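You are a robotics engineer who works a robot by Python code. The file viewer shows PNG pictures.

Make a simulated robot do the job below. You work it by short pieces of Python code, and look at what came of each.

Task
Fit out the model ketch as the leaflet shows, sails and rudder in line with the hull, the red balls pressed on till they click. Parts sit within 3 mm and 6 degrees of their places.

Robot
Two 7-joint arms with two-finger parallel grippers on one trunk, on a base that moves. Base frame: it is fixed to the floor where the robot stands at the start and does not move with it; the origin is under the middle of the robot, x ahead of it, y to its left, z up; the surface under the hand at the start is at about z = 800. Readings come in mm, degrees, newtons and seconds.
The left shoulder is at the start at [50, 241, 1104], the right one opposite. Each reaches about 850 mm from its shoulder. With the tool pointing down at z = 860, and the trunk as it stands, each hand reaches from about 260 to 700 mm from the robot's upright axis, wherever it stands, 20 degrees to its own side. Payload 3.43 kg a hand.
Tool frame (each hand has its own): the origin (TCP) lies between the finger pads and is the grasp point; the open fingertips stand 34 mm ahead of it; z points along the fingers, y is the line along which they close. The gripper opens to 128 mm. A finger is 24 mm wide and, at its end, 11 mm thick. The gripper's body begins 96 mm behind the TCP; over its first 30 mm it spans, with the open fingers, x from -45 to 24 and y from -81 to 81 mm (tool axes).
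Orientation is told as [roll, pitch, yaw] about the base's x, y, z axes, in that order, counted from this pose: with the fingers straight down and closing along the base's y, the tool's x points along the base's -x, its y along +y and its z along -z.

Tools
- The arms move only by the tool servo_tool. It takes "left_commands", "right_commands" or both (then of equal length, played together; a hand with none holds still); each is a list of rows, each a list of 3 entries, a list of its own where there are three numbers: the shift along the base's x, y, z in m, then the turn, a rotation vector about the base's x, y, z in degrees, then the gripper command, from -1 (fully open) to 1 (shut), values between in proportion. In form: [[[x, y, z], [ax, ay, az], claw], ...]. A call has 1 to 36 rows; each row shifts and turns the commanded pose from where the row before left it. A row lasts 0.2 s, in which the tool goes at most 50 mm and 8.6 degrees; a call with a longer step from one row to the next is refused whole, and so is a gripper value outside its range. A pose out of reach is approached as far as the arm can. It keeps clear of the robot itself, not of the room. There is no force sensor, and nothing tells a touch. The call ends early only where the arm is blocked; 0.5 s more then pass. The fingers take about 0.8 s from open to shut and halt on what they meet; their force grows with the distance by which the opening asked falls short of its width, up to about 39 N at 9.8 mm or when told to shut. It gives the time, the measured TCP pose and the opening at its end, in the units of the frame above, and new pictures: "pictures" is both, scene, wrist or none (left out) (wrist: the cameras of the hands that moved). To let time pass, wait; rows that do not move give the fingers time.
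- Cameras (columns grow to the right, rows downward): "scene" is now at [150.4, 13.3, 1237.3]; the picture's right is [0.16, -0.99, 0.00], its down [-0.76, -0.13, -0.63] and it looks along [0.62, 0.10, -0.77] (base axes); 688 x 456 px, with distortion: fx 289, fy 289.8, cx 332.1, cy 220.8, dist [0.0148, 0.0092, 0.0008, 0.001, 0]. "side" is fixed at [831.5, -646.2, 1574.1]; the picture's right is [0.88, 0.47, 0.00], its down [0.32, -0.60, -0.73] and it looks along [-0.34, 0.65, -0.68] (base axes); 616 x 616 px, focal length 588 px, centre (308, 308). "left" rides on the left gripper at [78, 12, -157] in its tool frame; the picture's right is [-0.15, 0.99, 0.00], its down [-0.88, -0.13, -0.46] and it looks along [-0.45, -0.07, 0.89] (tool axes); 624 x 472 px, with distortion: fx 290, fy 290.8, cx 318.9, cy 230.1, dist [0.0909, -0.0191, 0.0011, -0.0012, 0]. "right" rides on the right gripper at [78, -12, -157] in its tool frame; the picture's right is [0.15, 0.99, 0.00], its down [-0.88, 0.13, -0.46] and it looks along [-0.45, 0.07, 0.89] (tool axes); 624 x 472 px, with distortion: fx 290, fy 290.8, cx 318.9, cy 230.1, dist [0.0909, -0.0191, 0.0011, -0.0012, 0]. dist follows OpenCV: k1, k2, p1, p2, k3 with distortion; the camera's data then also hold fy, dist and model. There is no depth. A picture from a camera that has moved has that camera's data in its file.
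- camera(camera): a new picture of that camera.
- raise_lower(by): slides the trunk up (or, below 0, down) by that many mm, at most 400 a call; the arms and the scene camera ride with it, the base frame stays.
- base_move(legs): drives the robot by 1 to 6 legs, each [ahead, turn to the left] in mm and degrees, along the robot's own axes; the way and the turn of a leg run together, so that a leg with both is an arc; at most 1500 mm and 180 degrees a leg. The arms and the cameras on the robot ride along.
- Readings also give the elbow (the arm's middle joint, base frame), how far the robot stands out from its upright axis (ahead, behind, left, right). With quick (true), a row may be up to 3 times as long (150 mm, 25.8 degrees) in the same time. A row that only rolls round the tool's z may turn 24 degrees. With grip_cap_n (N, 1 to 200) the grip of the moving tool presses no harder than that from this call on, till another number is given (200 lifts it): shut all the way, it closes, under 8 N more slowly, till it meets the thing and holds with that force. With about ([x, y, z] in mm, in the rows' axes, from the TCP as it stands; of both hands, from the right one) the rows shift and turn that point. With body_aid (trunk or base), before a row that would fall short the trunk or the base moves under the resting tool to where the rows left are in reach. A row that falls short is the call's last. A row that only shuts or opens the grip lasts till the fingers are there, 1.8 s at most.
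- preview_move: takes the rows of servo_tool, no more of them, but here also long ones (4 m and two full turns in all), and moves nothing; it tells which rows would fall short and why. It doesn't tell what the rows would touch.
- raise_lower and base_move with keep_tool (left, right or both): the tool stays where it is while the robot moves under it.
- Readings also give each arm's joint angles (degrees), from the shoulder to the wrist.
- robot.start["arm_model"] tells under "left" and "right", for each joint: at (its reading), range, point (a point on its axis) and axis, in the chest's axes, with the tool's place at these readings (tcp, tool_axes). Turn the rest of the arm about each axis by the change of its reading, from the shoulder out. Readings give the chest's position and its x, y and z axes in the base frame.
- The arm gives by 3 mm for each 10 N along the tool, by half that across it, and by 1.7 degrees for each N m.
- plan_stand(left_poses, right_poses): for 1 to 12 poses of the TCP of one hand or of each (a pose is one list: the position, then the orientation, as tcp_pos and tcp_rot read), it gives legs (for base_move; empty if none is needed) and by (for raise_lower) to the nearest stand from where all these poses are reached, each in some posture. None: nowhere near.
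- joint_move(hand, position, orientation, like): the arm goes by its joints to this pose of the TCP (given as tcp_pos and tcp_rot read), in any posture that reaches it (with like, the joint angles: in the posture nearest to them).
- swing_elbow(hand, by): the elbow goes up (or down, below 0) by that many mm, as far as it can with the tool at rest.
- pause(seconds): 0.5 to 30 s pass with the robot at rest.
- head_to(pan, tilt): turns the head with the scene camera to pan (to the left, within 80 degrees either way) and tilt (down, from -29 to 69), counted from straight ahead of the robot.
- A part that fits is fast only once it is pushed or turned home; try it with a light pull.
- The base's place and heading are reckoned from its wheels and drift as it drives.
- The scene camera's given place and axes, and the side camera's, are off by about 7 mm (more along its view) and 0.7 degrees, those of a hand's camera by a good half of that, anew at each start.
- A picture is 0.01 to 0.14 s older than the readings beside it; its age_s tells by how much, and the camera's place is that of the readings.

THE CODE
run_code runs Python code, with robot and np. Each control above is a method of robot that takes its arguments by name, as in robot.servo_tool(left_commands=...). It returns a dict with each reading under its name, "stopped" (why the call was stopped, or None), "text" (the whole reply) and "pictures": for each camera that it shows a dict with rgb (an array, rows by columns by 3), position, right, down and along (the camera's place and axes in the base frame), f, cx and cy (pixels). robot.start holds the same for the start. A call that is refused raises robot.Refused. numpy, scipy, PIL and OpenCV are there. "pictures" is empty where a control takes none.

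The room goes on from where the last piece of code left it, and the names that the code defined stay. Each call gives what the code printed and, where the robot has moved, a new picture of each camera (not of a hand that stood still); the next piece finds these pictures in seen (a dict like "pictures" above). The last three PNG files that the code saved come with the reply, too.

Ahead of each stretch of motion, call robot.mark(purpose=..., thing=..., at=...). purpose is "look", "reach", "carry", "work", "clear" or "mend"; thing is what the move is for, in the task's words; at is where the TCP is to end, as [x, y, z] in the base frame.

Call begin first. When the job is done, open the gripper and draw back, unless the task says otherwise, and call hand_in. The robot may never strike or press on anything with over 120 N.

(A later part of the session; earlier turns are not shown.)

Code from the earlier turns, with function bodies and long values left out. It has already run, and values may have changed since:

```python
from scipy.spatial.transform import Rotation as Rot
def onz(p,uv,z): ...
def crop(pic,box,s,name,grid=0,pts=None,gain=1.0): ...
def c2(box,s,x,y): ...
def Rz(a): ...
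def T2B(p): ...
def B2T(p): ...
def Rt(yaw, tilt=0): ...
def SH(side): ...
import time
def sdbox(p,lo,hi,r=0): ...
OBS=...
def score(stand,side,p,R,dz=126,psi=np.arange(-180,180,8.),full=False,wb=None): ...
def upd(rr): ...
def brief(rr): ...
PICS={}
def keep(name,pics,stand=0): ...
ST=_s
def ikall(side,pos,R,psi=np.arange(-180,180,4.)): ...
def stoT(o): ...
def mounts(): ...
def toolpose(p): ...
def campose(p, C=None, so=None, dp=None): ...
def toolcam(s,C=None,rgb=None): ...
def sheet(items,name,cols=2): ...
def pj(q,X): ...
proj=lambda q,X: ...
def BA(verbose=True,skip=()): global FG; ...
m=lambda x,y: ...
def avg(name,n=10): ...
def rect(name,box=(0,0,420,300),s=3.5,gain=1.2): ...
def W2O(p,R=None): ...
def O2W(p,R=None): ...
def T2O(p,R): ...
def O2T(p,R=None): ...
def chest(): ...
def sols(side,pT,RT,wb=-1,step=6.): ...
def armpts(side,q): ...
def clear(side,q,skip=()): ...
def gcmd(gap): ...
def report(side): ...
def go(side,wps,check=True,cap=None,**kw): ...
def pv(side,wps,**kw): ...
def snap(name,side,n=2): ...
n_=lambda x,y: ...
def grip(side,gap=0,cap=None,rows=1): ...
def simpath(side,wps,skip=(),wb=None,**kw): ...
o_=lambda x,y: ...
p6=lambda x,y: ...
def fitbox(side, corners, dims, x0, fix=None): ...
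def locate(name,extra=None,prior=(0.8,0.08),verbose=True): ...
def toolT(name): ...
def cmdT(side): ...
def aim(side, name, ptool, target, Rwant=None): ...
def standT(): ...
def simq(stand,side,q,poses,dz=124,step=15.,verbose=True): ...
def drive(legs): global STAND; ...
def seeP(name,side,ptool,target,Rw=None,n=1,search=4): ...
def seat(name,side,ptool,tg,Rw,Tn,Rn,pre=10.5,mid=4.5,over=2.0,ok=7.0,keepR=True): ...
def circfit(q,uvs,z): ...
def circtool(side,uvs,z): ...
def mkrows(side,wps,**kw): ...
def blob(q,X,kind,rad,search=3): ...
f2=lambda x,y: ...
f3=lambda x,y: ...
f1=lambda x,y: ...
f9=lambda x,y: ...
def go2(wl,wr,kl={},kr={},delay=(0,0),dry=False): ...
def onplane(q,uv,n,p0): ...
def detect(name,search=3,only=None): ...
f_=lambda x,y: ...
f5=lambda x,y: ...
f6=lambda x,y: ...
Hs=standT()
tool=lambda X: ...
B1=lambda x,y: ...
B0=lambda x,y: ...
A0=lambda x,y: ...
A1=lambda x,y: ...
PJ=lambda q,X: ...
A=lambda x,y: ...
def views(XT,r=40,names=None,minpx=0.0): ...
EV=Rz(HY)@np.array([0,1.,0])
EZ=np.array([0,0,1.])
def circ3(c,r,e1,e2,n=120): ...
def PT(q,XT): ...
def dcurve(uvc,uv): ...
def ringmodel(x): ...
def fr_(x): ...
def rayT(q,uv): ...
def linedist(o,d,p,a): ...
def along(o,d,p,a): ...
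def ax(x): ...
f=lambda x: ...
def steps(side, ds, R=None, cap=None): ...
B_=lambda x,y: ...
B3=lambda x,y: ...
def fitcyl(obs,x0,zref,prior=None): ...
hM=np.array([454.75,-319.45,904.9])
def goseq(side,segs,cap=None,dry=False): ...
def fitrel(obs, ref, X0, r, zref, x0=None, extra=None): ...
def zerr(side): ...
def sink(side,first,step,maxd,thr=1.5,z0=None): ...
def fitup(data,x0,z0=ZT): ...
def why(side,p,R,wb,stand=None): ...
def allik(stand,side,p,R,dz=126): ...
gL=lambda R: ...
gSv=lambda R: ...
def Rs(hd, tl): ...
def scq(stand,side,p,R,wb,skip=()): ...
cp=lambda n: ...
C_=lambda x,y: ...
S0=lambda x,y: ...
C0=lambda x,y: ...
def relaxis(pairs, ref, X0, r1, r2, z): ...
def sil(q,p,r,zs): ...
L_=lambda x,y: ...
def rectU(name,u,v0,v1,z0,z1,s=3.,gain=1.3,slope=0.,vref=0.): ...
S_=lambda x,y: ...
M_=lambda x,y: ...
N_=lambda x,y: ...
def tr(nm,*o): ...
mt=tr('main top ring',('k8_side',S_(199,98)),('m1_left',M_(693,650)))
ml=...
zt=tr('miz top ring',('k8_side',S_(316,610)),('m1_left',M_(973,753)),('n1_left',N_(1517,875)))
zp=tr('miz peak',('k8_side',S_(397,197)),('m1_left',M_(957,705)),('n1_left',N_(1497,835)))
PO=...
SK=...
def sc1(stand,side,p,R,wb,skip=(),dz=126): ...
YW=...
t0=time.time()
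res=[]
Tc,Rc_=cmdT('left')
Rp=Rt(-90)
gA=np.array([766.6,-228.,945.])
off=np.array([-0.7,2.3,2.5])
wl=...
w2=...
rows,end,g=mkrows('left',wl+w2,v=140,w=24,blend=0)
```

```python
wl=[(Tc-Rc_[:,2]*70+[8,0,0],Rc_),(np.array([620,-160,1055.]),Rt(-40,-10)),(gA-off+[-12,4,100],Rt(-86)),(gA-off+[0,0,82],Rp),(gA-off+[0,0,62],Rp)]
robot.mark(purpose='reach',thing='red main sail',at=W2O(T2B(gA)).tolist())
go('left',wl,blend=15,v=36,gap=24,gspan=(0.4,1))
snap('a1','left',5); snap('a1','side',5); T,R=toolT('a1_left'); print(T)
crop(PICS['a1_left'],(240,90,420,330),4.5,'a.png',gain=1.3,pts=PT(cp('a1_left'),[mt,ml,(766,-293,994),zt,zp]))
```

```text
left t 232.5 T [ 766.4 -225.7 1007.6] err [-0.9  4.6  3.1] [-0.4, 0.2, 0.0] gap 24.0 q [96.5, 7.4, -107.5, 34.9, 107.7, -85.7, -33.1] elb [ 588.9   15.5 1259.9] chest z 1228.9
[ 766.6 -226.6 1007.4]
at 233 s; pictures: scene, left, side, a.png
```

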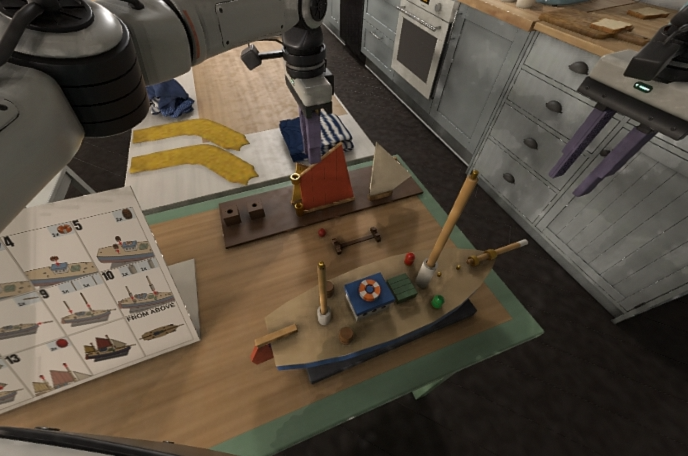

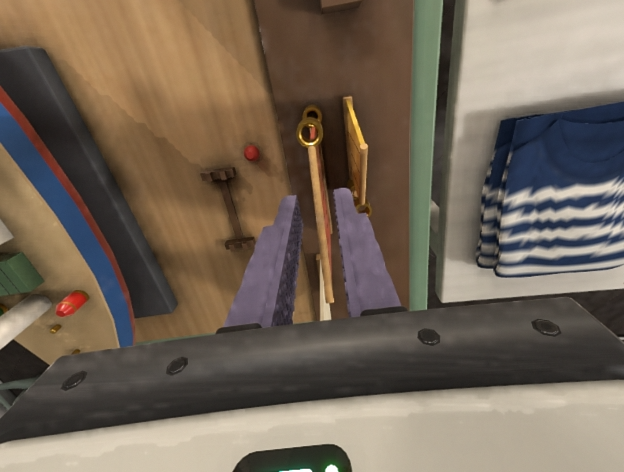

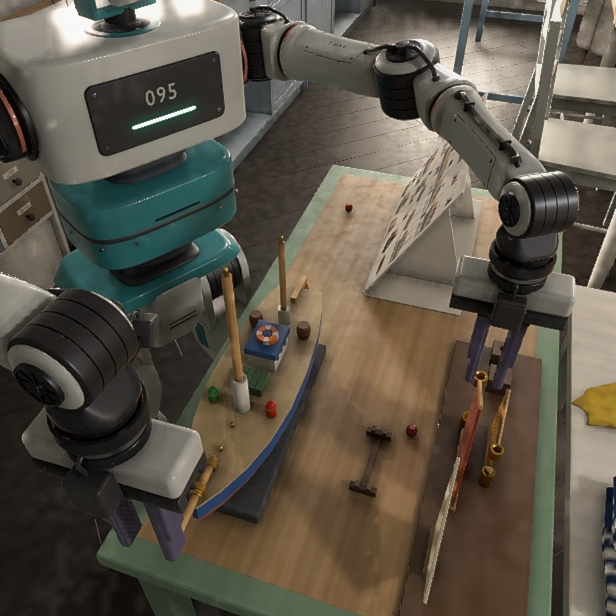

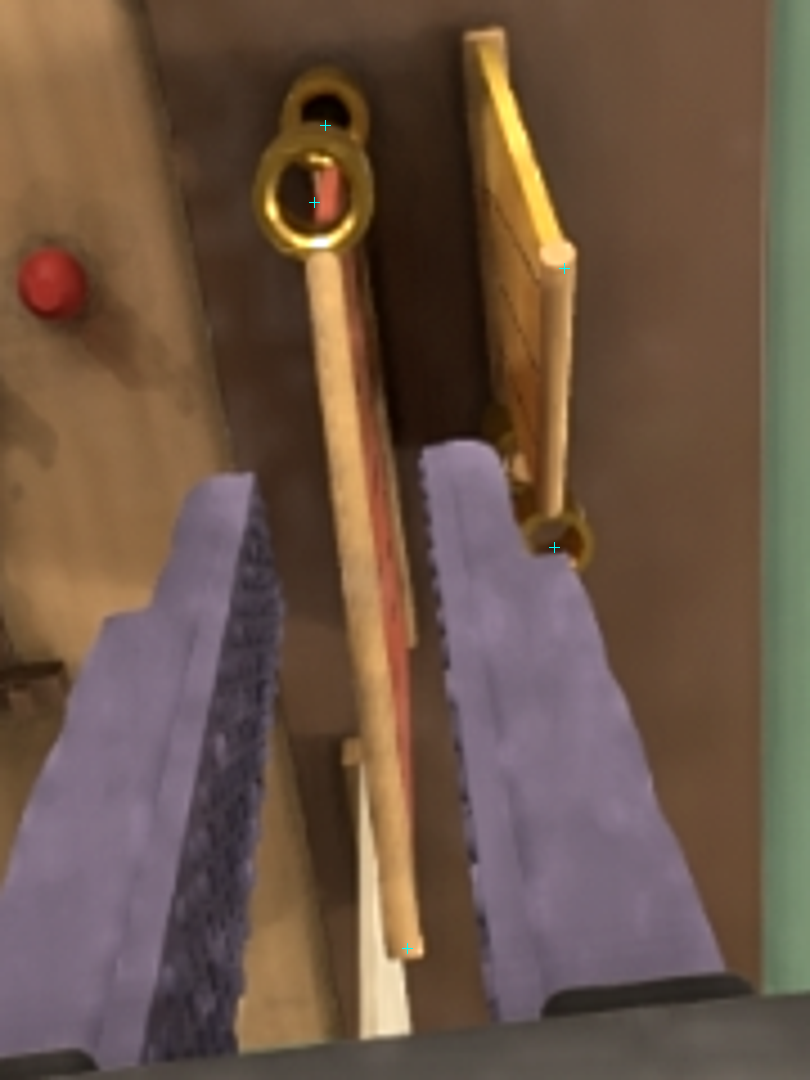

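```python
L_=lambda x,y:c2((240,90),4.5,x,y); q=cp('a1_left')
p1=B2T(onz(q,L_(314,199),932.6)); p2=B2T(onz(q,L_(405,953),994)); p3=B2T(onz(q,L_(358,550),958)); p4=B2T(onz(q,L_(326,113),838.5))
for p_ in (p1,p3,p2,p4): print(p_,np.round(R.T@(p_-T),2).tolist())
yawS=np.degrees(np.arctan2(*(p2-p1)[1::-1])); print(yawS, np.degrees(np.arctan2(-R[1,0],-R[0,0])), R[:,2])
zp2=B2T(onz(q,L_(558,256),935)); zb2=B2T(onz(q,L_(485,37),814.5)); zt2=B2T(onz(q,L_(557,543),892.3)); print(zp2,zb2,zt2)
tr('miz peak',('a1_left',L_(558,256)),('k8_side',c2((452,362),7,397,197)),('n1_left',c2((285,190),7.8,1497-1120,835)))
```

```text
[ 766.9 -184.1  932.6] [43.03, 0.53, 74.49]
[ 766.3 -237.   958. ] [-10.06, -0.17, 49.48]
[ 765.4 -293.8  994. ] [-67.1, -1.05, 13.89]
[ 767.4 -181.4  838.5] [46.42, 1.29, 168.57]
-90.78361169581207 -90.05929983823876 [-0. -0. -1.]
[ 806.2 -199.   935. ] [ 806.7 -173.4  814.5] [ 806.1 -271.1  892.3]
miz peak [ 806.9 -199.7  933.7] [0.7 0.3 0.8]
at 233 s; pictures: none, as the robot has not moved
```

```python
Tc,Rc_=cmdT('left'); Rn=Rz(-0.7)@Rc_
go('left',[(Tc+[0,-1,-62],Rn)],v=20,blend=0)
snap('a2','left',4); T,R=toolT('a2_left'); print(T)
crop(PICS['a2_left'],(240,80,420,330),4.5,'a.png',gain=1.3,pts=PT(cp('a2_left'),[p1,p4,p3]))
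```

```text
left t 234.1 T [ 764.5 -228.6  944.8] err [-2.8  2.7  2.3] [-0.4, 0.21, 0.1] gap 24.0 q [90.1, 6.5, -106.9, 33.4, 104.6, -80.5, -33.8] elb [ 587.2   11.3 1222.7] chest z 1228.9
[ 764.6 -228.7  944.8]
at 234 s; pictures: scene, left, side, a.png
```

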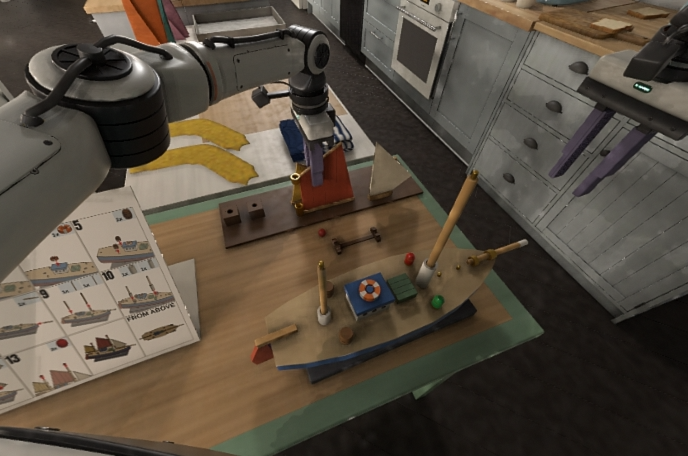

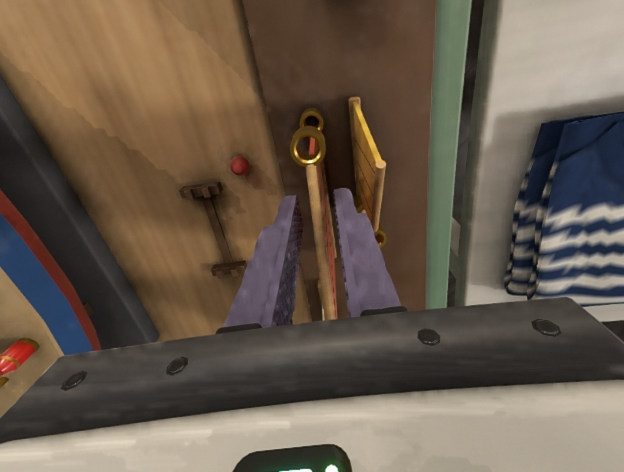

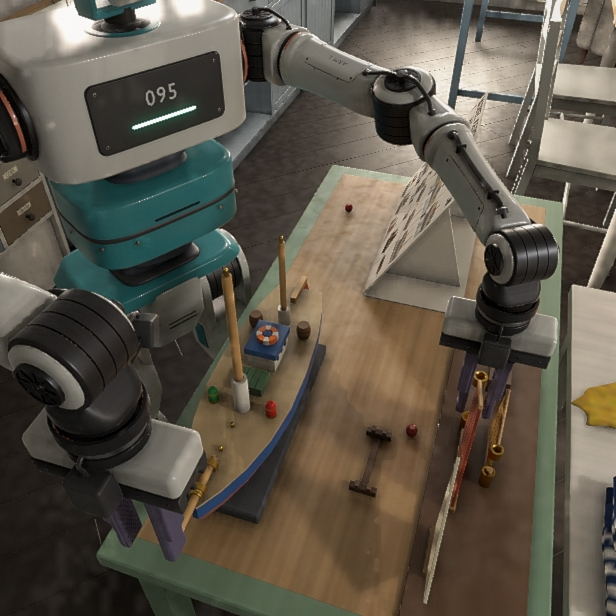

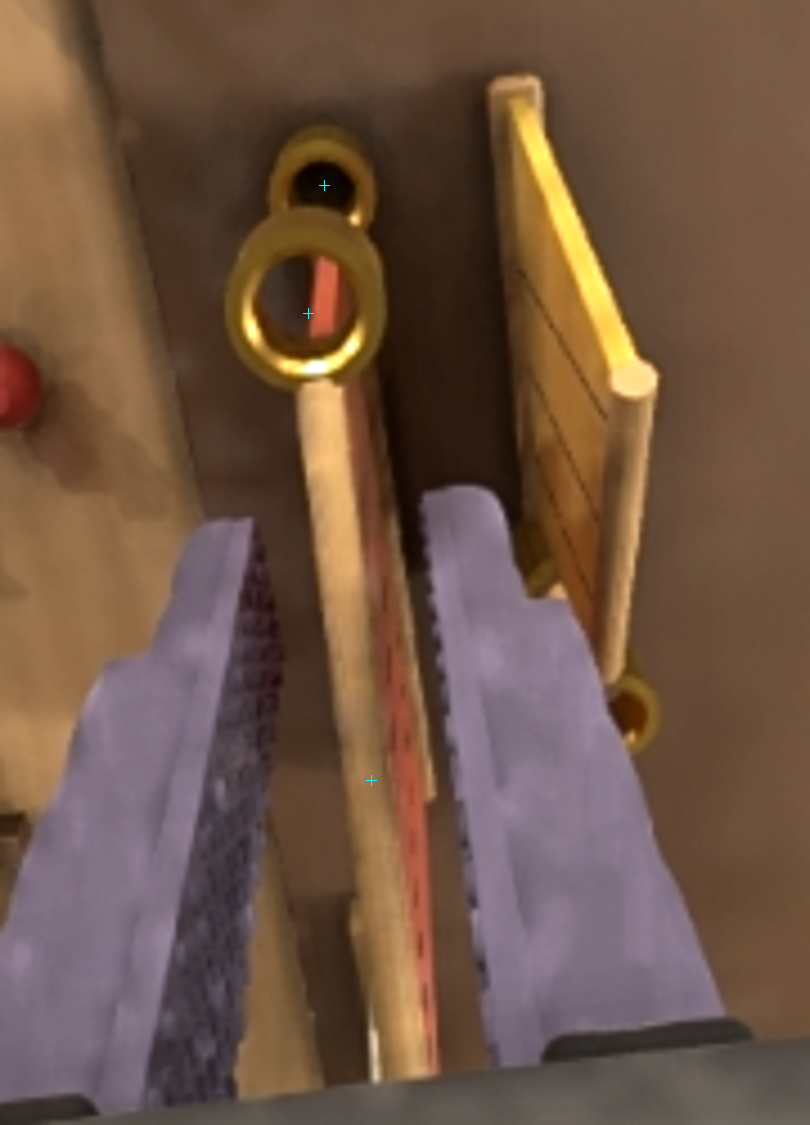

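```python
steps('left',[np.array([0.9,0,0.])])
grip('left',0,cap=30)
snap('a3','left',5); snap('a3','side',6); snap('a3','scene',6); T,R=toolT('a3_left'); print(T)
crop(PICS['a3_left'],(270,90,370,240),8,'a.png',gain=1.3,pts=PT(cp('a3_left'),[p1,p4,p3]))
```

```text
left t 234.5 T [ 765.9 -228.8  945.1] err [-2.3  2.5  2.6] [-0.4, 0.21, 0.1] gap 24.0 q [90.1, 6.7, -106.9, 33.7, 104.5, -80.5, -33.8] elb [ 586.1   14.4 1224.1] chest z 1228.9
left t 235.7 T [ 766.3 -228.9  945.2] err [-1.9  2.4  2.7] [-0.4, -0.09, -0.09] gap 3.2 q [90.1, 6.7, -106.8, 33.7, 104.4, -80.5, -34.0] elb [ 586.1   14.4 1224.1] chest z 1228.9
[ 766.5 -228.8  945.2]
at 236 s; pictures: scene, left, side, a.png
```

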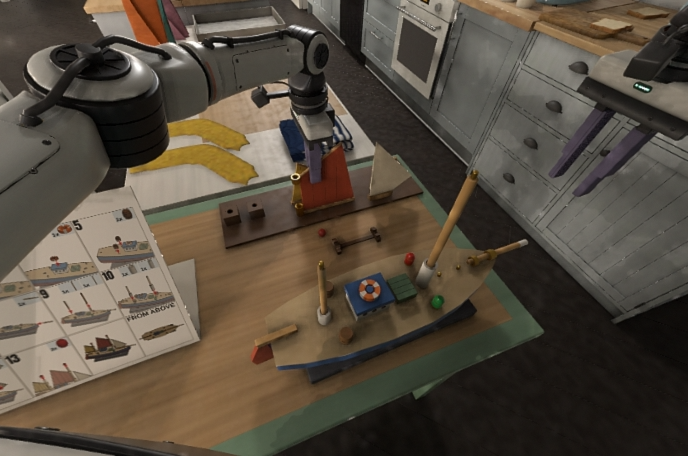

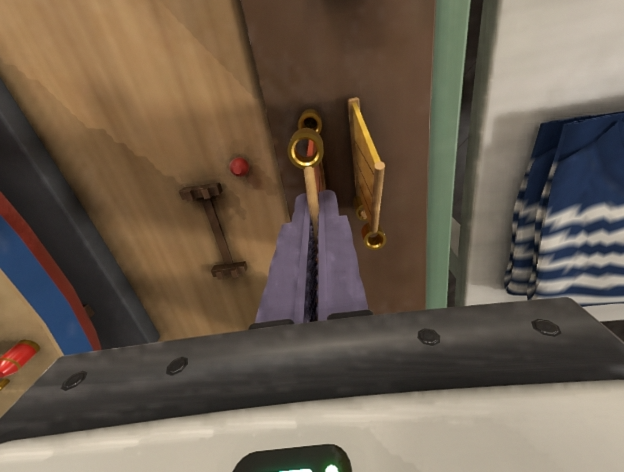

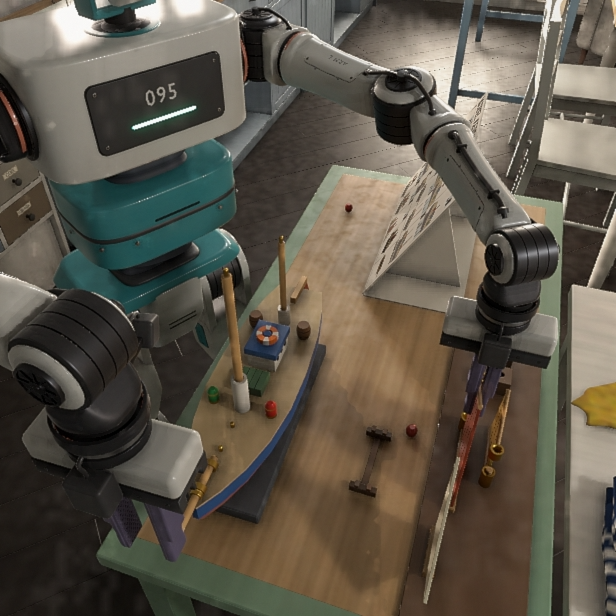

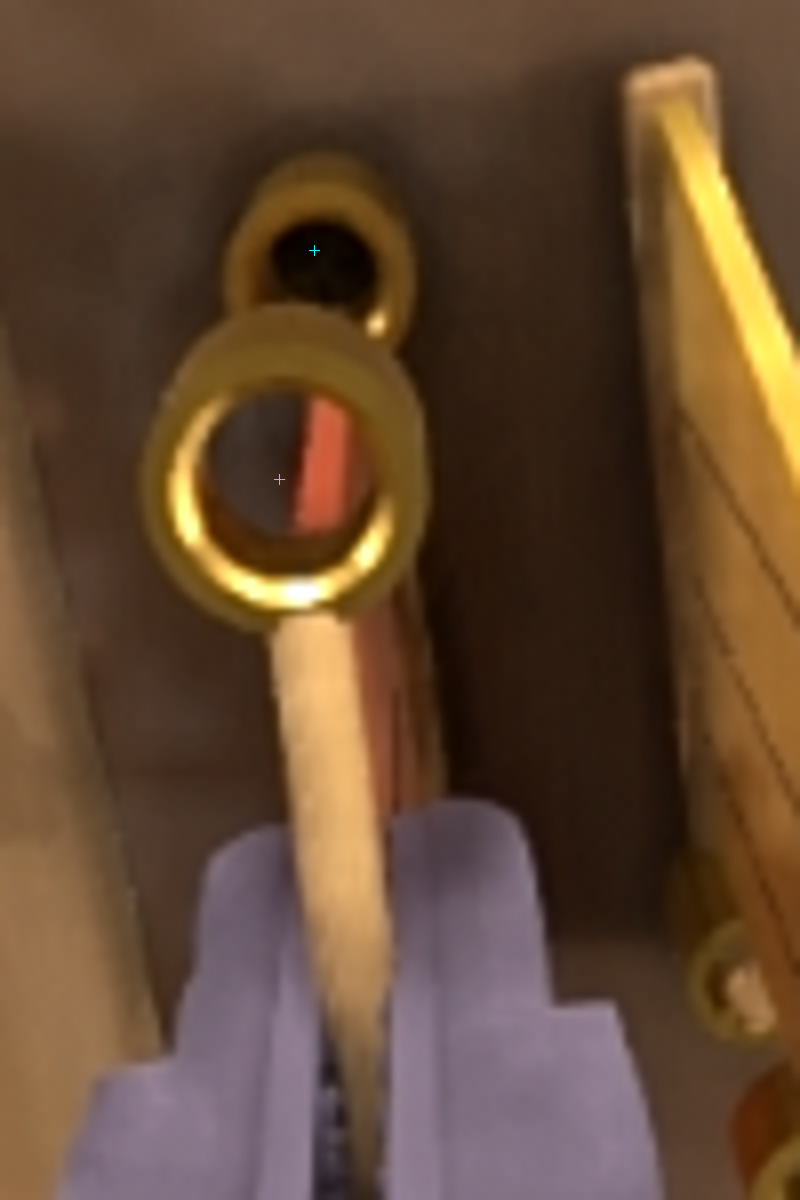

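```python
L_=lambda x,y:c2((270,90),8,x,y); q=cp('a3_left')
p1=B2T(onz(q,L_(286,492),932.6)); p4=B2T(onz(q,L_(320,272),838.5)); print(p1,p4)
MA_top=R.T@(p1-T); MA_low=R.T@(p4-T); ax_=(MA_top-MA_low)/np.linalg.norm(MA_top-MA_low); MA_bot=MA_low-ax_*32; print(MA_top,MA_low,MA_bot)
Tc,Rc_=cmdT('left')
Rw=Rot.align_vectors([EZ,EV],[ax_,np.array([-1.,0,0])],weights=[100,1])[0].as_matrix(); RA=Rw@R.T@Rc_; print(np.round(Rot.from_matrix(Rw@Rt(-270).T).as_rotvec(degrees=True),2))
Mw=np.array([454.95,-319.4,1146.5]); Mp=np.array([454.95,-319.4,1155.1])
Tm=Mp+[0,0,8]-Rw@MA_bot-np.array([-1,2.3,3.]); print(Tm)
wl=[(Tc+[-6,0,75],Rc_),(np.array([700,-210,1150.]),Rt(-95)),(np.array([600,-230,1305.]),Rt(-172)),(Tm+[22,8,26],Rt(-256)),(Tm+[0,0,14],RA),(Tm,RA)]
simpath('left',wl,blend=15,skip=('main',))
robot.mark(purpose='carry',thing='red main sail',at=W2O(T2B(Tm+[-1,2,-194])).tolist())
ok_=goseq('left',[([(Tc+[0,0,36],Rc_)],dict(v=10,blend=0)),(wl,dict(v=38,blend=15,w=7.8))])
snap('a4','left',5); snap('a4','side',8); snap('a4','scene',8); T,R=toolT('a4_left'); bot=T+R@MA_bot; top=T+R@MA_top; print(bot,top)
crop(PICS['a4_left'],(270,70,370,220),8,'a.png',gain=1.4,pts=PT(cp('a4_left'),[top,T+R@MA_low,bot,Mp,hM]))
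sheet([crop(PICS['a4_side'],(190,150,270,300),6,None,gain=1.3,pts=PT(cp('a4_side'),[Mp,bot,top])),crop(PICS['a4_scene'],(430,0,560,200),4.5,None,gain=1.3,pts=PT(cp('a4_scene'),[Mp,bot,top]))],'b.png')
```

```text
[ 767.3 -185.1  932.6] [ 767.6 -183.6  838.5]
[43.9  0.1 12.2] [ 46.1   0.4 106.3] [ 46.9   0.5 138.3]
[ 1.3 -0.2  0.3]
[ 455.8 -278.1 1299.4]
[ 766.6 -231.3  962.9] [  91.7    5.6 -106.8   32.1  105.1  -82.7  -34.4] miz 119
[ 750.8 -227.4 1041.8] [ 100.4    9.6 -105.6   41.8  107.1  -88.6  -29.9] jib 188
[ 716.3 -215.6 1115.2] [ 109.2   14.3 -104.1   53.8  110.3  -93.8  -24.9] mastM 212
[ 689.5 -212.1 1166.3] [ 114.6   14.8 -102.4   57.3  113.1  -98.1  -30.5] mastM 220
[ 669.6 -216.1 1197.2] [ 117.5   13.5 -100.7   57.3  114.7 -101.1  -43.7] mastM 233
[ 649.6 -220.1 1228.1] [ 120.3   11.7  -98.9   56.2  116.2 -104.3  -57.3] mastM 252
[ 629.6 -224.1 1259. ] [ 122.9    9.4  -96.9   53.9  117.5 -107.8  -71.3] mastM 261
[ 609.7 -228.1 1290. ] [ 125.4    6.5  -94.7   50.3  118.5 -111.5  -85.7] mastM 277
[ 588.5 -233.8 1306.9] [ 126.9    4.4  -92.7   49.1  119.2 -113.5  -98.9] mastM 273
[ 566.2 -241.1 1310.7] [ 127.4    3.2  -90.8   50.7  119.8 -113.6 -110.6] mastM 262
[ 543.8 -248.4 1314.4] [ 127.8    1.7  -88.9   51.8  120.3 -113.9 -122.5] mastM 255
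[ 521.5 -255.8 1318.1] [ 128.3   -0.1  -86.9   52.4  120.7 -114.2 -134.6] mastM 254
[ 499.1 -263.1 1321.9] [ 128.7   -2.1  -84.9   52.6  121.  -114.6 -146.9] mastM 257
[ 476.6 -270.5 1324.4] [ 129.1   -4.4  -82.9   52.4  121.1 -115.  -159.3] mastM 262
[ 457.2 -277.6 1311.3] [ 128.    -5.9  -81.8   54.9  120.9 -114.  -168.2] mastM 249
[ 455.8 -278.1 1299.4] [ 127.    -5.   -82.2   57.9  120.9 -112.4 -167.1] mastM 237
[ 455.8 -278.1 1299.4] [ 127.    -5.   -82.2   57.9  120.9 -112.4 -167.1] mastM 237
left t 242.7 T [ 453.2 -275.9 1301.7] err [-2.6  2.2  2.3] [0.23, -0.01, -0.06] gap 3.1 q [129.4, -4.6, -86.1, 58.5, 124.9, -110.6, -168.1] elb [ 493.    -4.6 1427.3] chest z 1232.3
[ 453.9 -319.8 1162.8] [ 453.8 -319.2 1288.9]
at 243 s; pictures: scene, left, side, a.png, b.png
```

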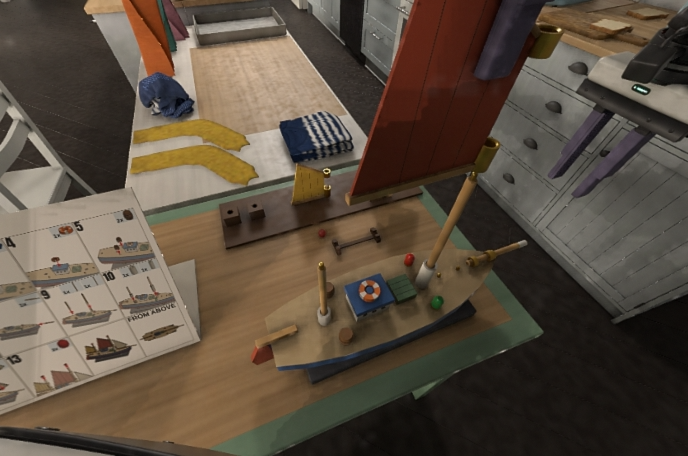

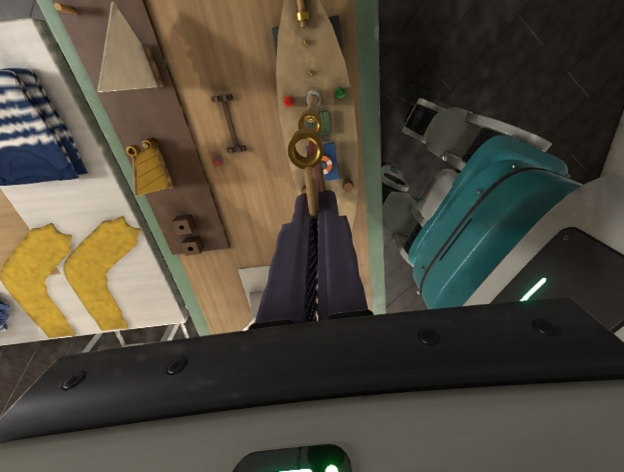

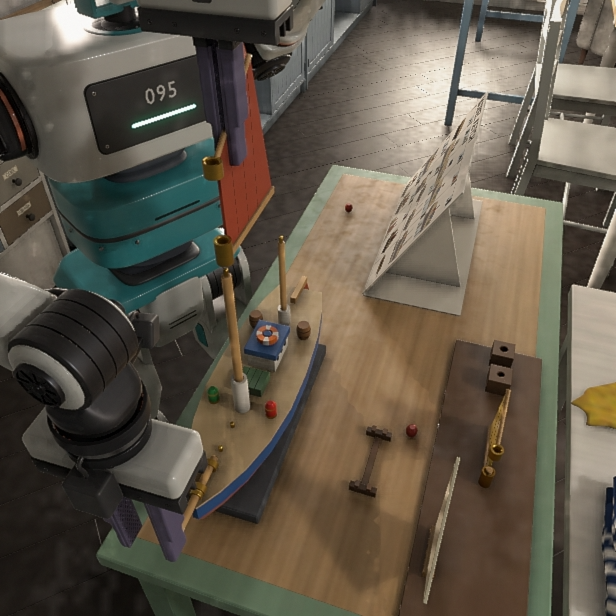

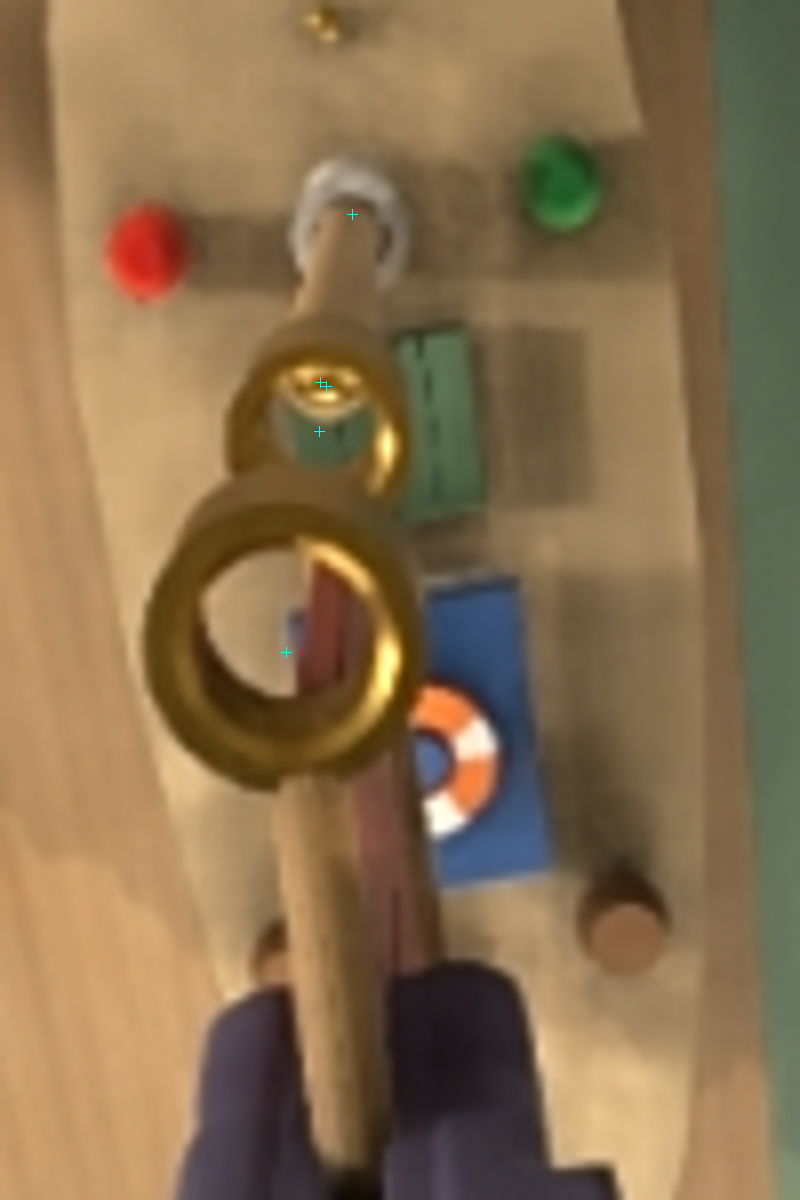

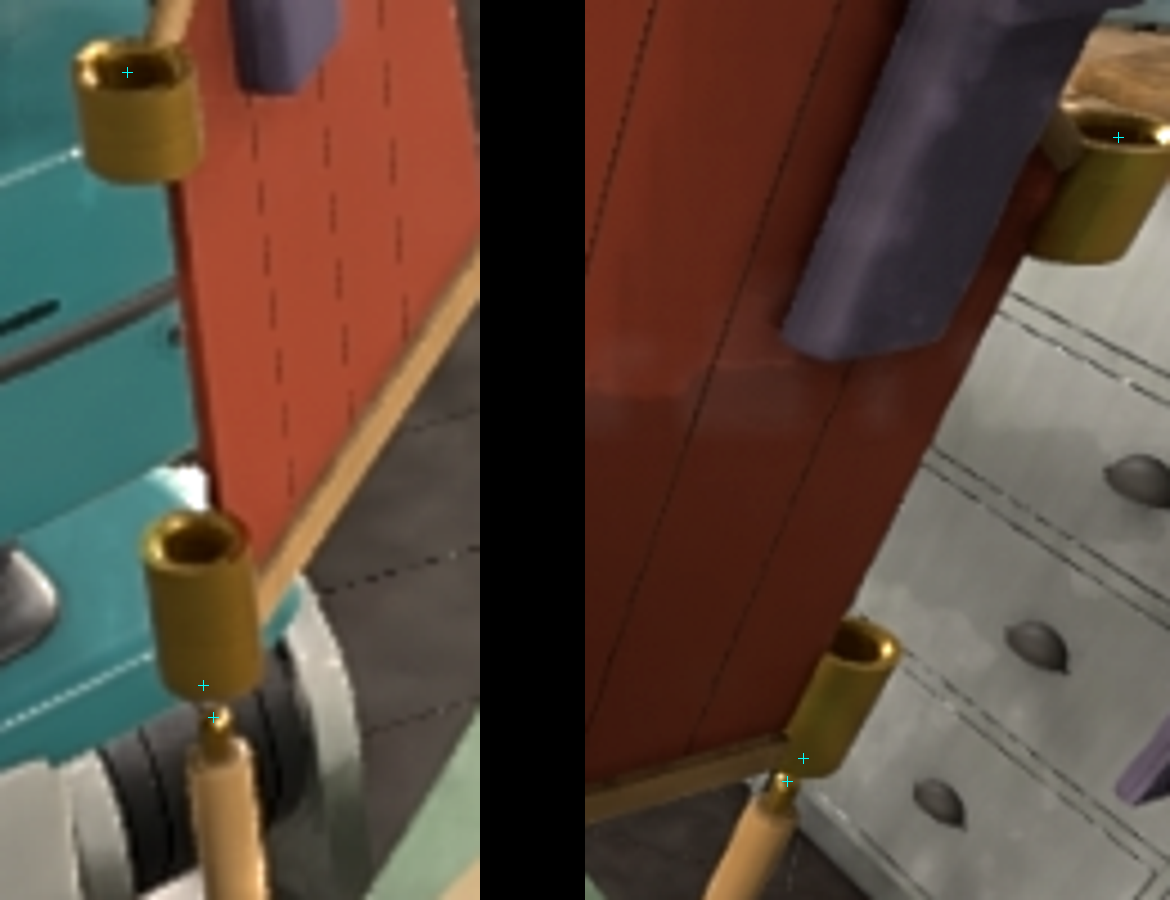

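```python
crop(PICS['a4_left'],(292,100,330,140),22,'a.png',gain=1.4,pts=PT(cp('a4_left'),[T+R@MA_low,bot,Mp]))
sheet([crop(PICS['a4_side'],(205,228,245,295),13,None,gain=1.3),crop(PICS['a4_scene'],(455,130,510,197),13,None,gain=1.5)],'b.png')
```

```text
at 243 s; pictures: a.png, b.png
```

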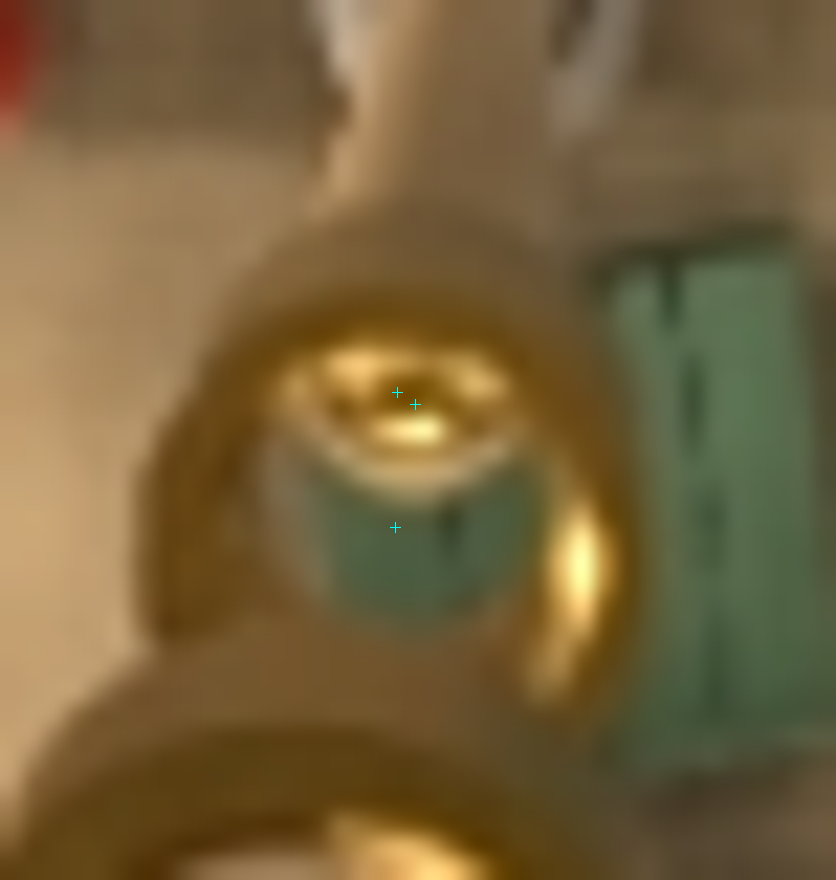

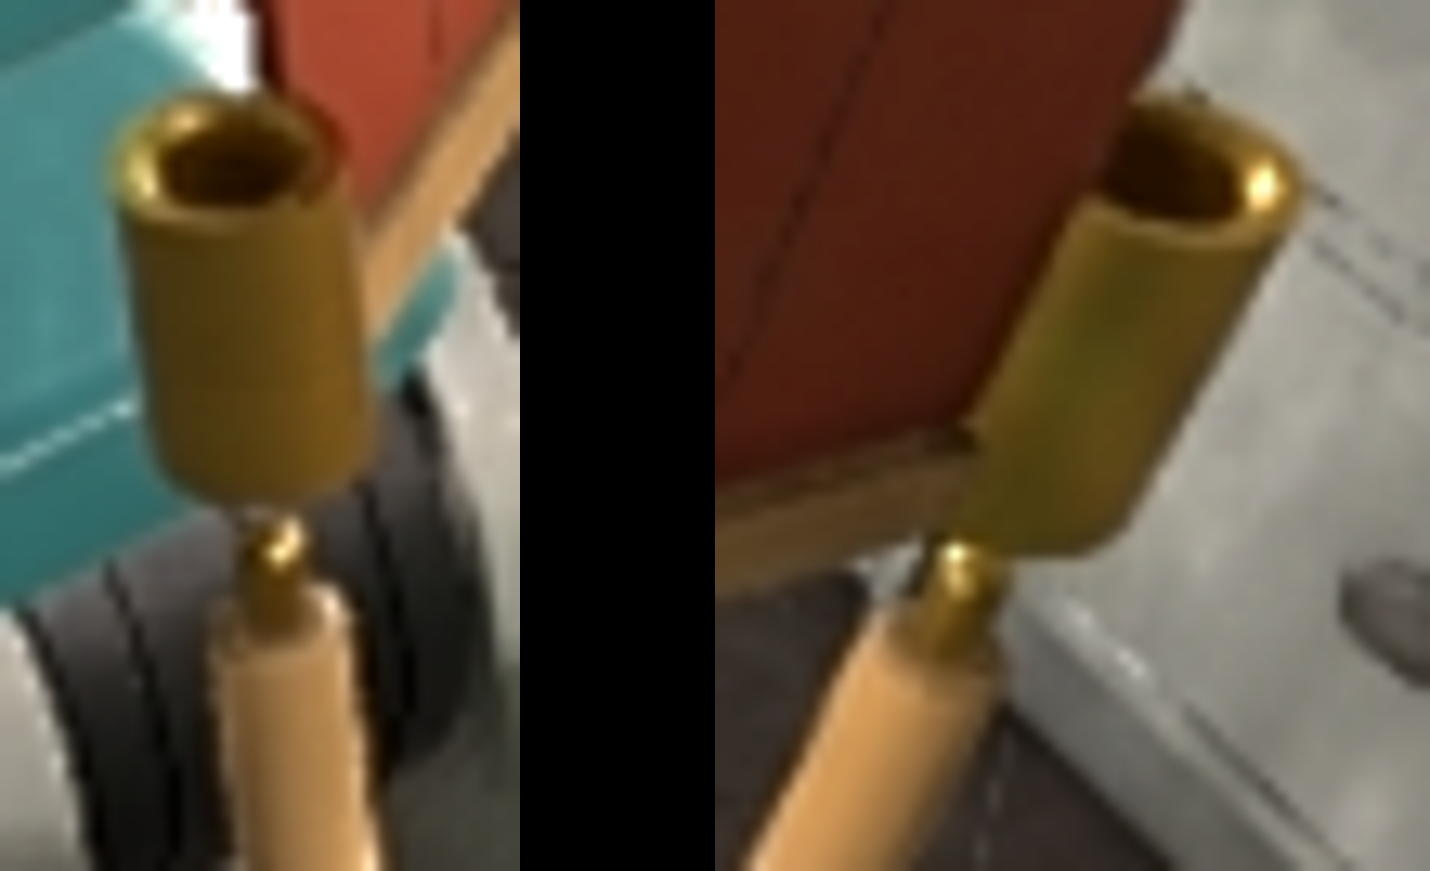

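```python
steps('left',[np.array([0.6,0.2,-3.]),np.array([0,0,-5.]),np.array([0,0,-4.]),np.array([0,0,-2.5])])
snap('a5','left',5); snap('a5','side',8); snap('a5','scene',8); T,R=toolT('a5_left'); bot=T+R@MA_bot; top=T+R@MA_top; print(bot,top)
crop(PICS['a5_left'],(292,100,330,140),22,'a.png',gain=1.4,pts=PT(cp('a5_left'),[T+R@MA_low,bot,bot+[0,0,1155-bot[2]]]))
sheet([crop(PICS['a5_side'],(205,238,245,305),13,None,gain=1.3),crop(PICS['a5_scene'],(450,140,505,207),13,None,gain=1.5)],'b.png')
```

```text
left t 243.8 T [ 454.  -274.9 1287.3] err [-2.4  3.   2.4] [0.23, -0.01, 0.04] gap 3.1 q [127.9, -3.3, -86.2, 61.9, 124.1, -108.8, -166.6] elb [ 499.9   -0.6 1421.9] chest z 1232.3
[ 455.4 -318.8 1148.3] [ 455.2 -318.2 1274.4]
at 244 s; pictures: scene, left, side, a.png, b.png
```

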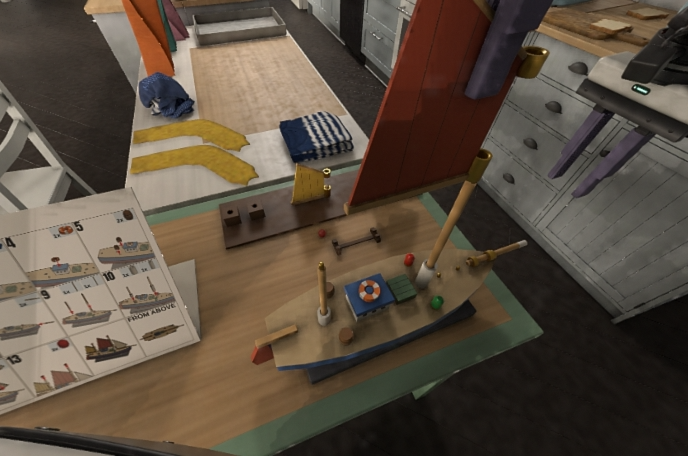

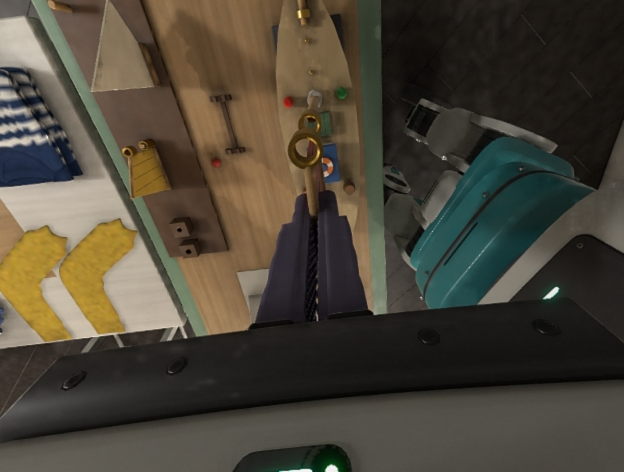

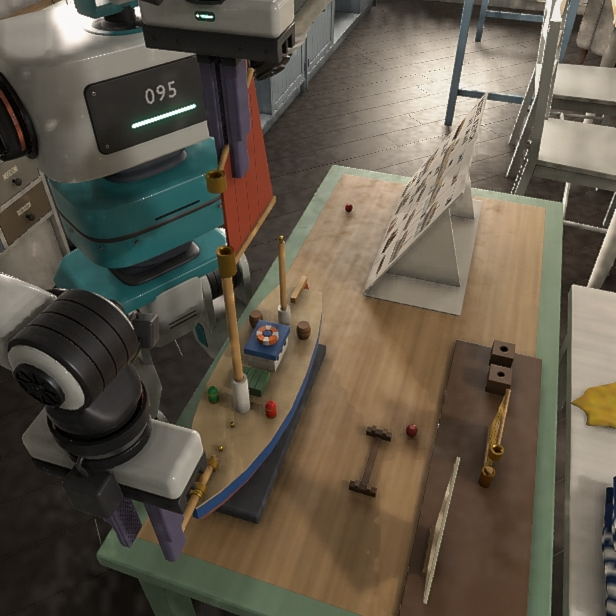

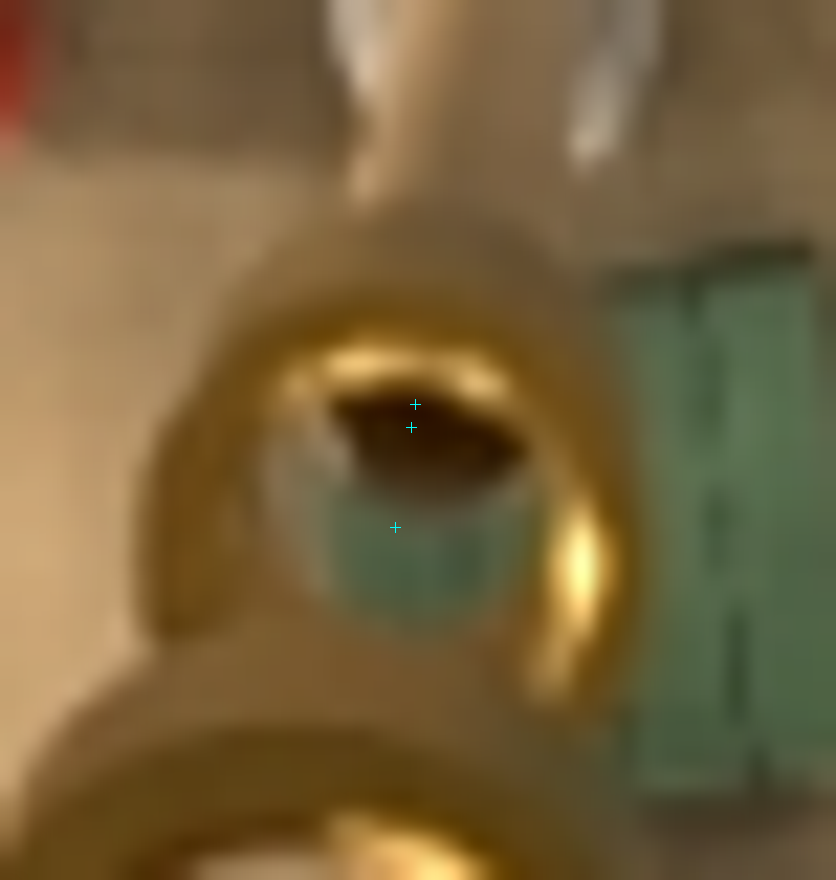

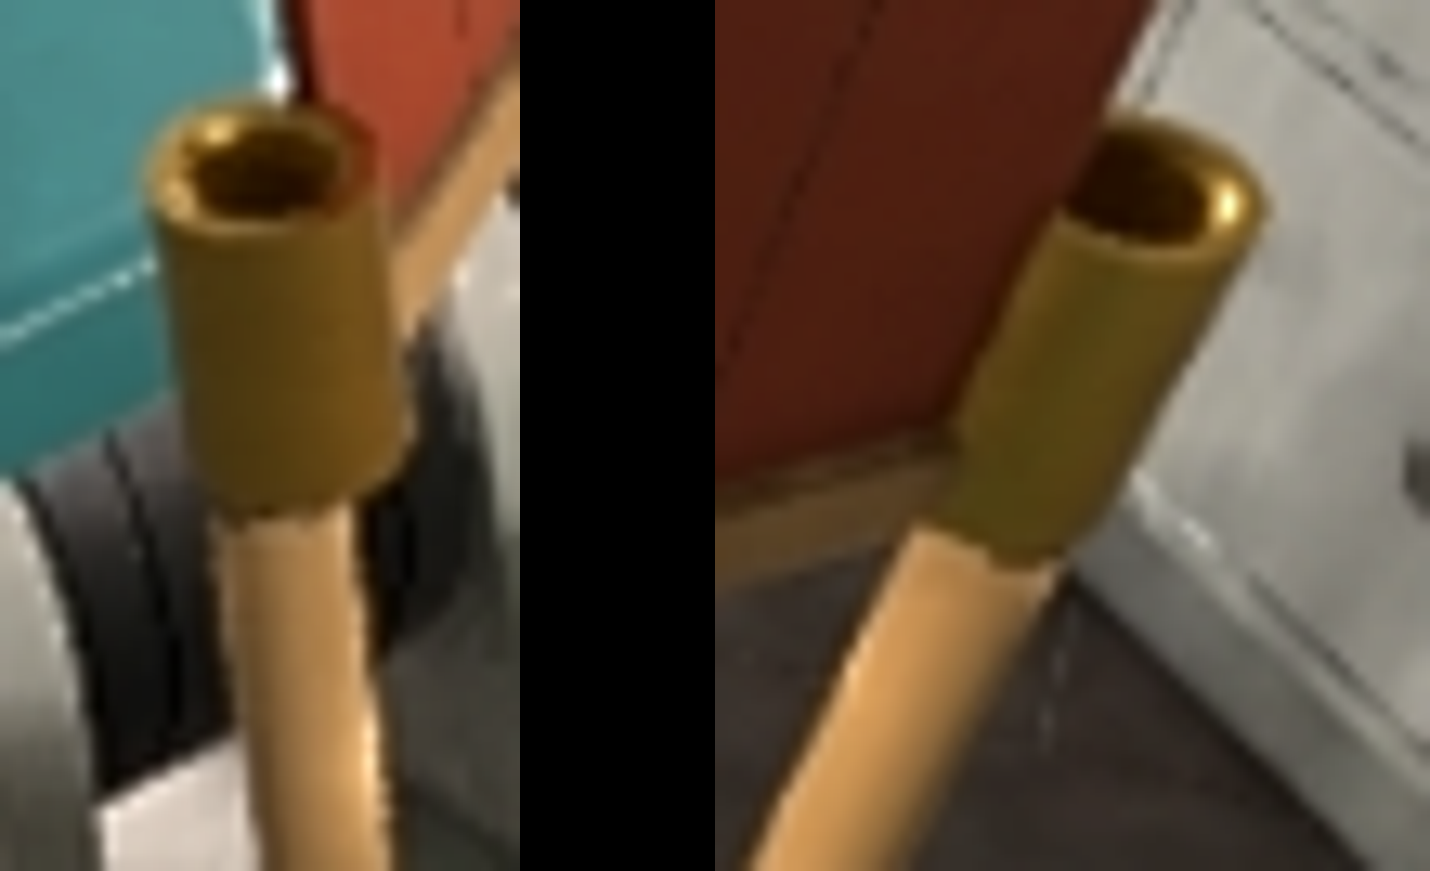

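```python
r4=tr('ring a4',('a4_side',c2((205,228),13,230,163)),('a4_scene',c2((455,130),13,1187-715,172)))
pn=tr('pin a4',('a4_side',c2((205,228),13,274,543)),('a4_scene',c2((455,130),13,968-715,562)))
r5=tr('ring a5',('a5_side',c2((205,238),13,265,168)),('a5_scene',c2((450,140),13,1155-715,188)))
T4,R4=toolT('a4_left'); print(T4+R4@MA_low,T+R@MA_low)
u4=tr('upper a4',('a4_side',c2((190,150),6,135,64)),('a4_scene',c2((430,0),4.5,1120-585,130))); print(T4+R4@MA_top)
```

```text
ring a4 [ 454.6 -319.1 1194.8] [0.9 0.9]
pin a4 [ 455.7 -319.5 1155.1] [0.1 0.1]
ring a5 [ 455.9 -318.5 1180.6] [1. 1.]
[ 453.9 -319.7 1194.8] [ 455.3 -318.6 1180.3]
upper a4 [ 454.4 -318.6 1290. ] [0.6 0.6]
[ 453.8 -319.2 1288.9]
at 244 s; pictures: none, as the robot has not moved
```

```python
steps('left',[np.array([0,-0.4,-1.5]),np.array([0,0,-2.5]),np.array([0,0,-3.]),np.array([0,0,-3.])])
if zerr('left')<4.0:
    steps('left',[np.array([0,0,-k]) for k in (6,12,15,16,15,11,6,3.)])
snap('a6','left',5); snap('a6','side',8); snap('a6','scene',8); T,R=toolT('a6_left'); bot=T+R@MA_bot; top=T+R@MA_top; print(bot,top)
axp=lambda z:bot+(top-bot)*(z-bot[2])/(top[2]-bot[2])
crop(PICS['a6_left'],(280,105,335,175),13,'a.png',gain=1.4,pts=PT(cp('a6_left'),[top,axp(1155),axp(1146.5)]))
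sheet([crop(PICS['a6_side'],(205,238,245,305),13,None,gain=1.3),crop(PICS['a6_scene'],(450,140,505,207),13,None,gain=1.5)],'b.png')
```

```text
left t 245.1 T [ 453.7 -275.5 1277.8] err [-2.7  2.8  2.9] [0.23, -0.01, 0.04] gap 3.1 q [126.9, -2.8, -86.3, 64.0, 123.6, -107.6, -165.6] elb [ 506.     1.8 1417.6] chest z 1232.3
left t 247.2 T [ 454.  -275.3 1192.3] err [-2.4  3.   1.4] [0.23, -0.01, 0.04] gap 3.1 q [119.8, 1.0, -90.1, 78.0, 119.4, -97.5, -160.0] elb [ 537.3    5.5 1386.9] chest z 1232.8
[ 454.9 -318.8 1053.4] [ 454.8 -318.3 1179.5]
at 247 s; pictures: scene, left, side, a.png, b.png
```

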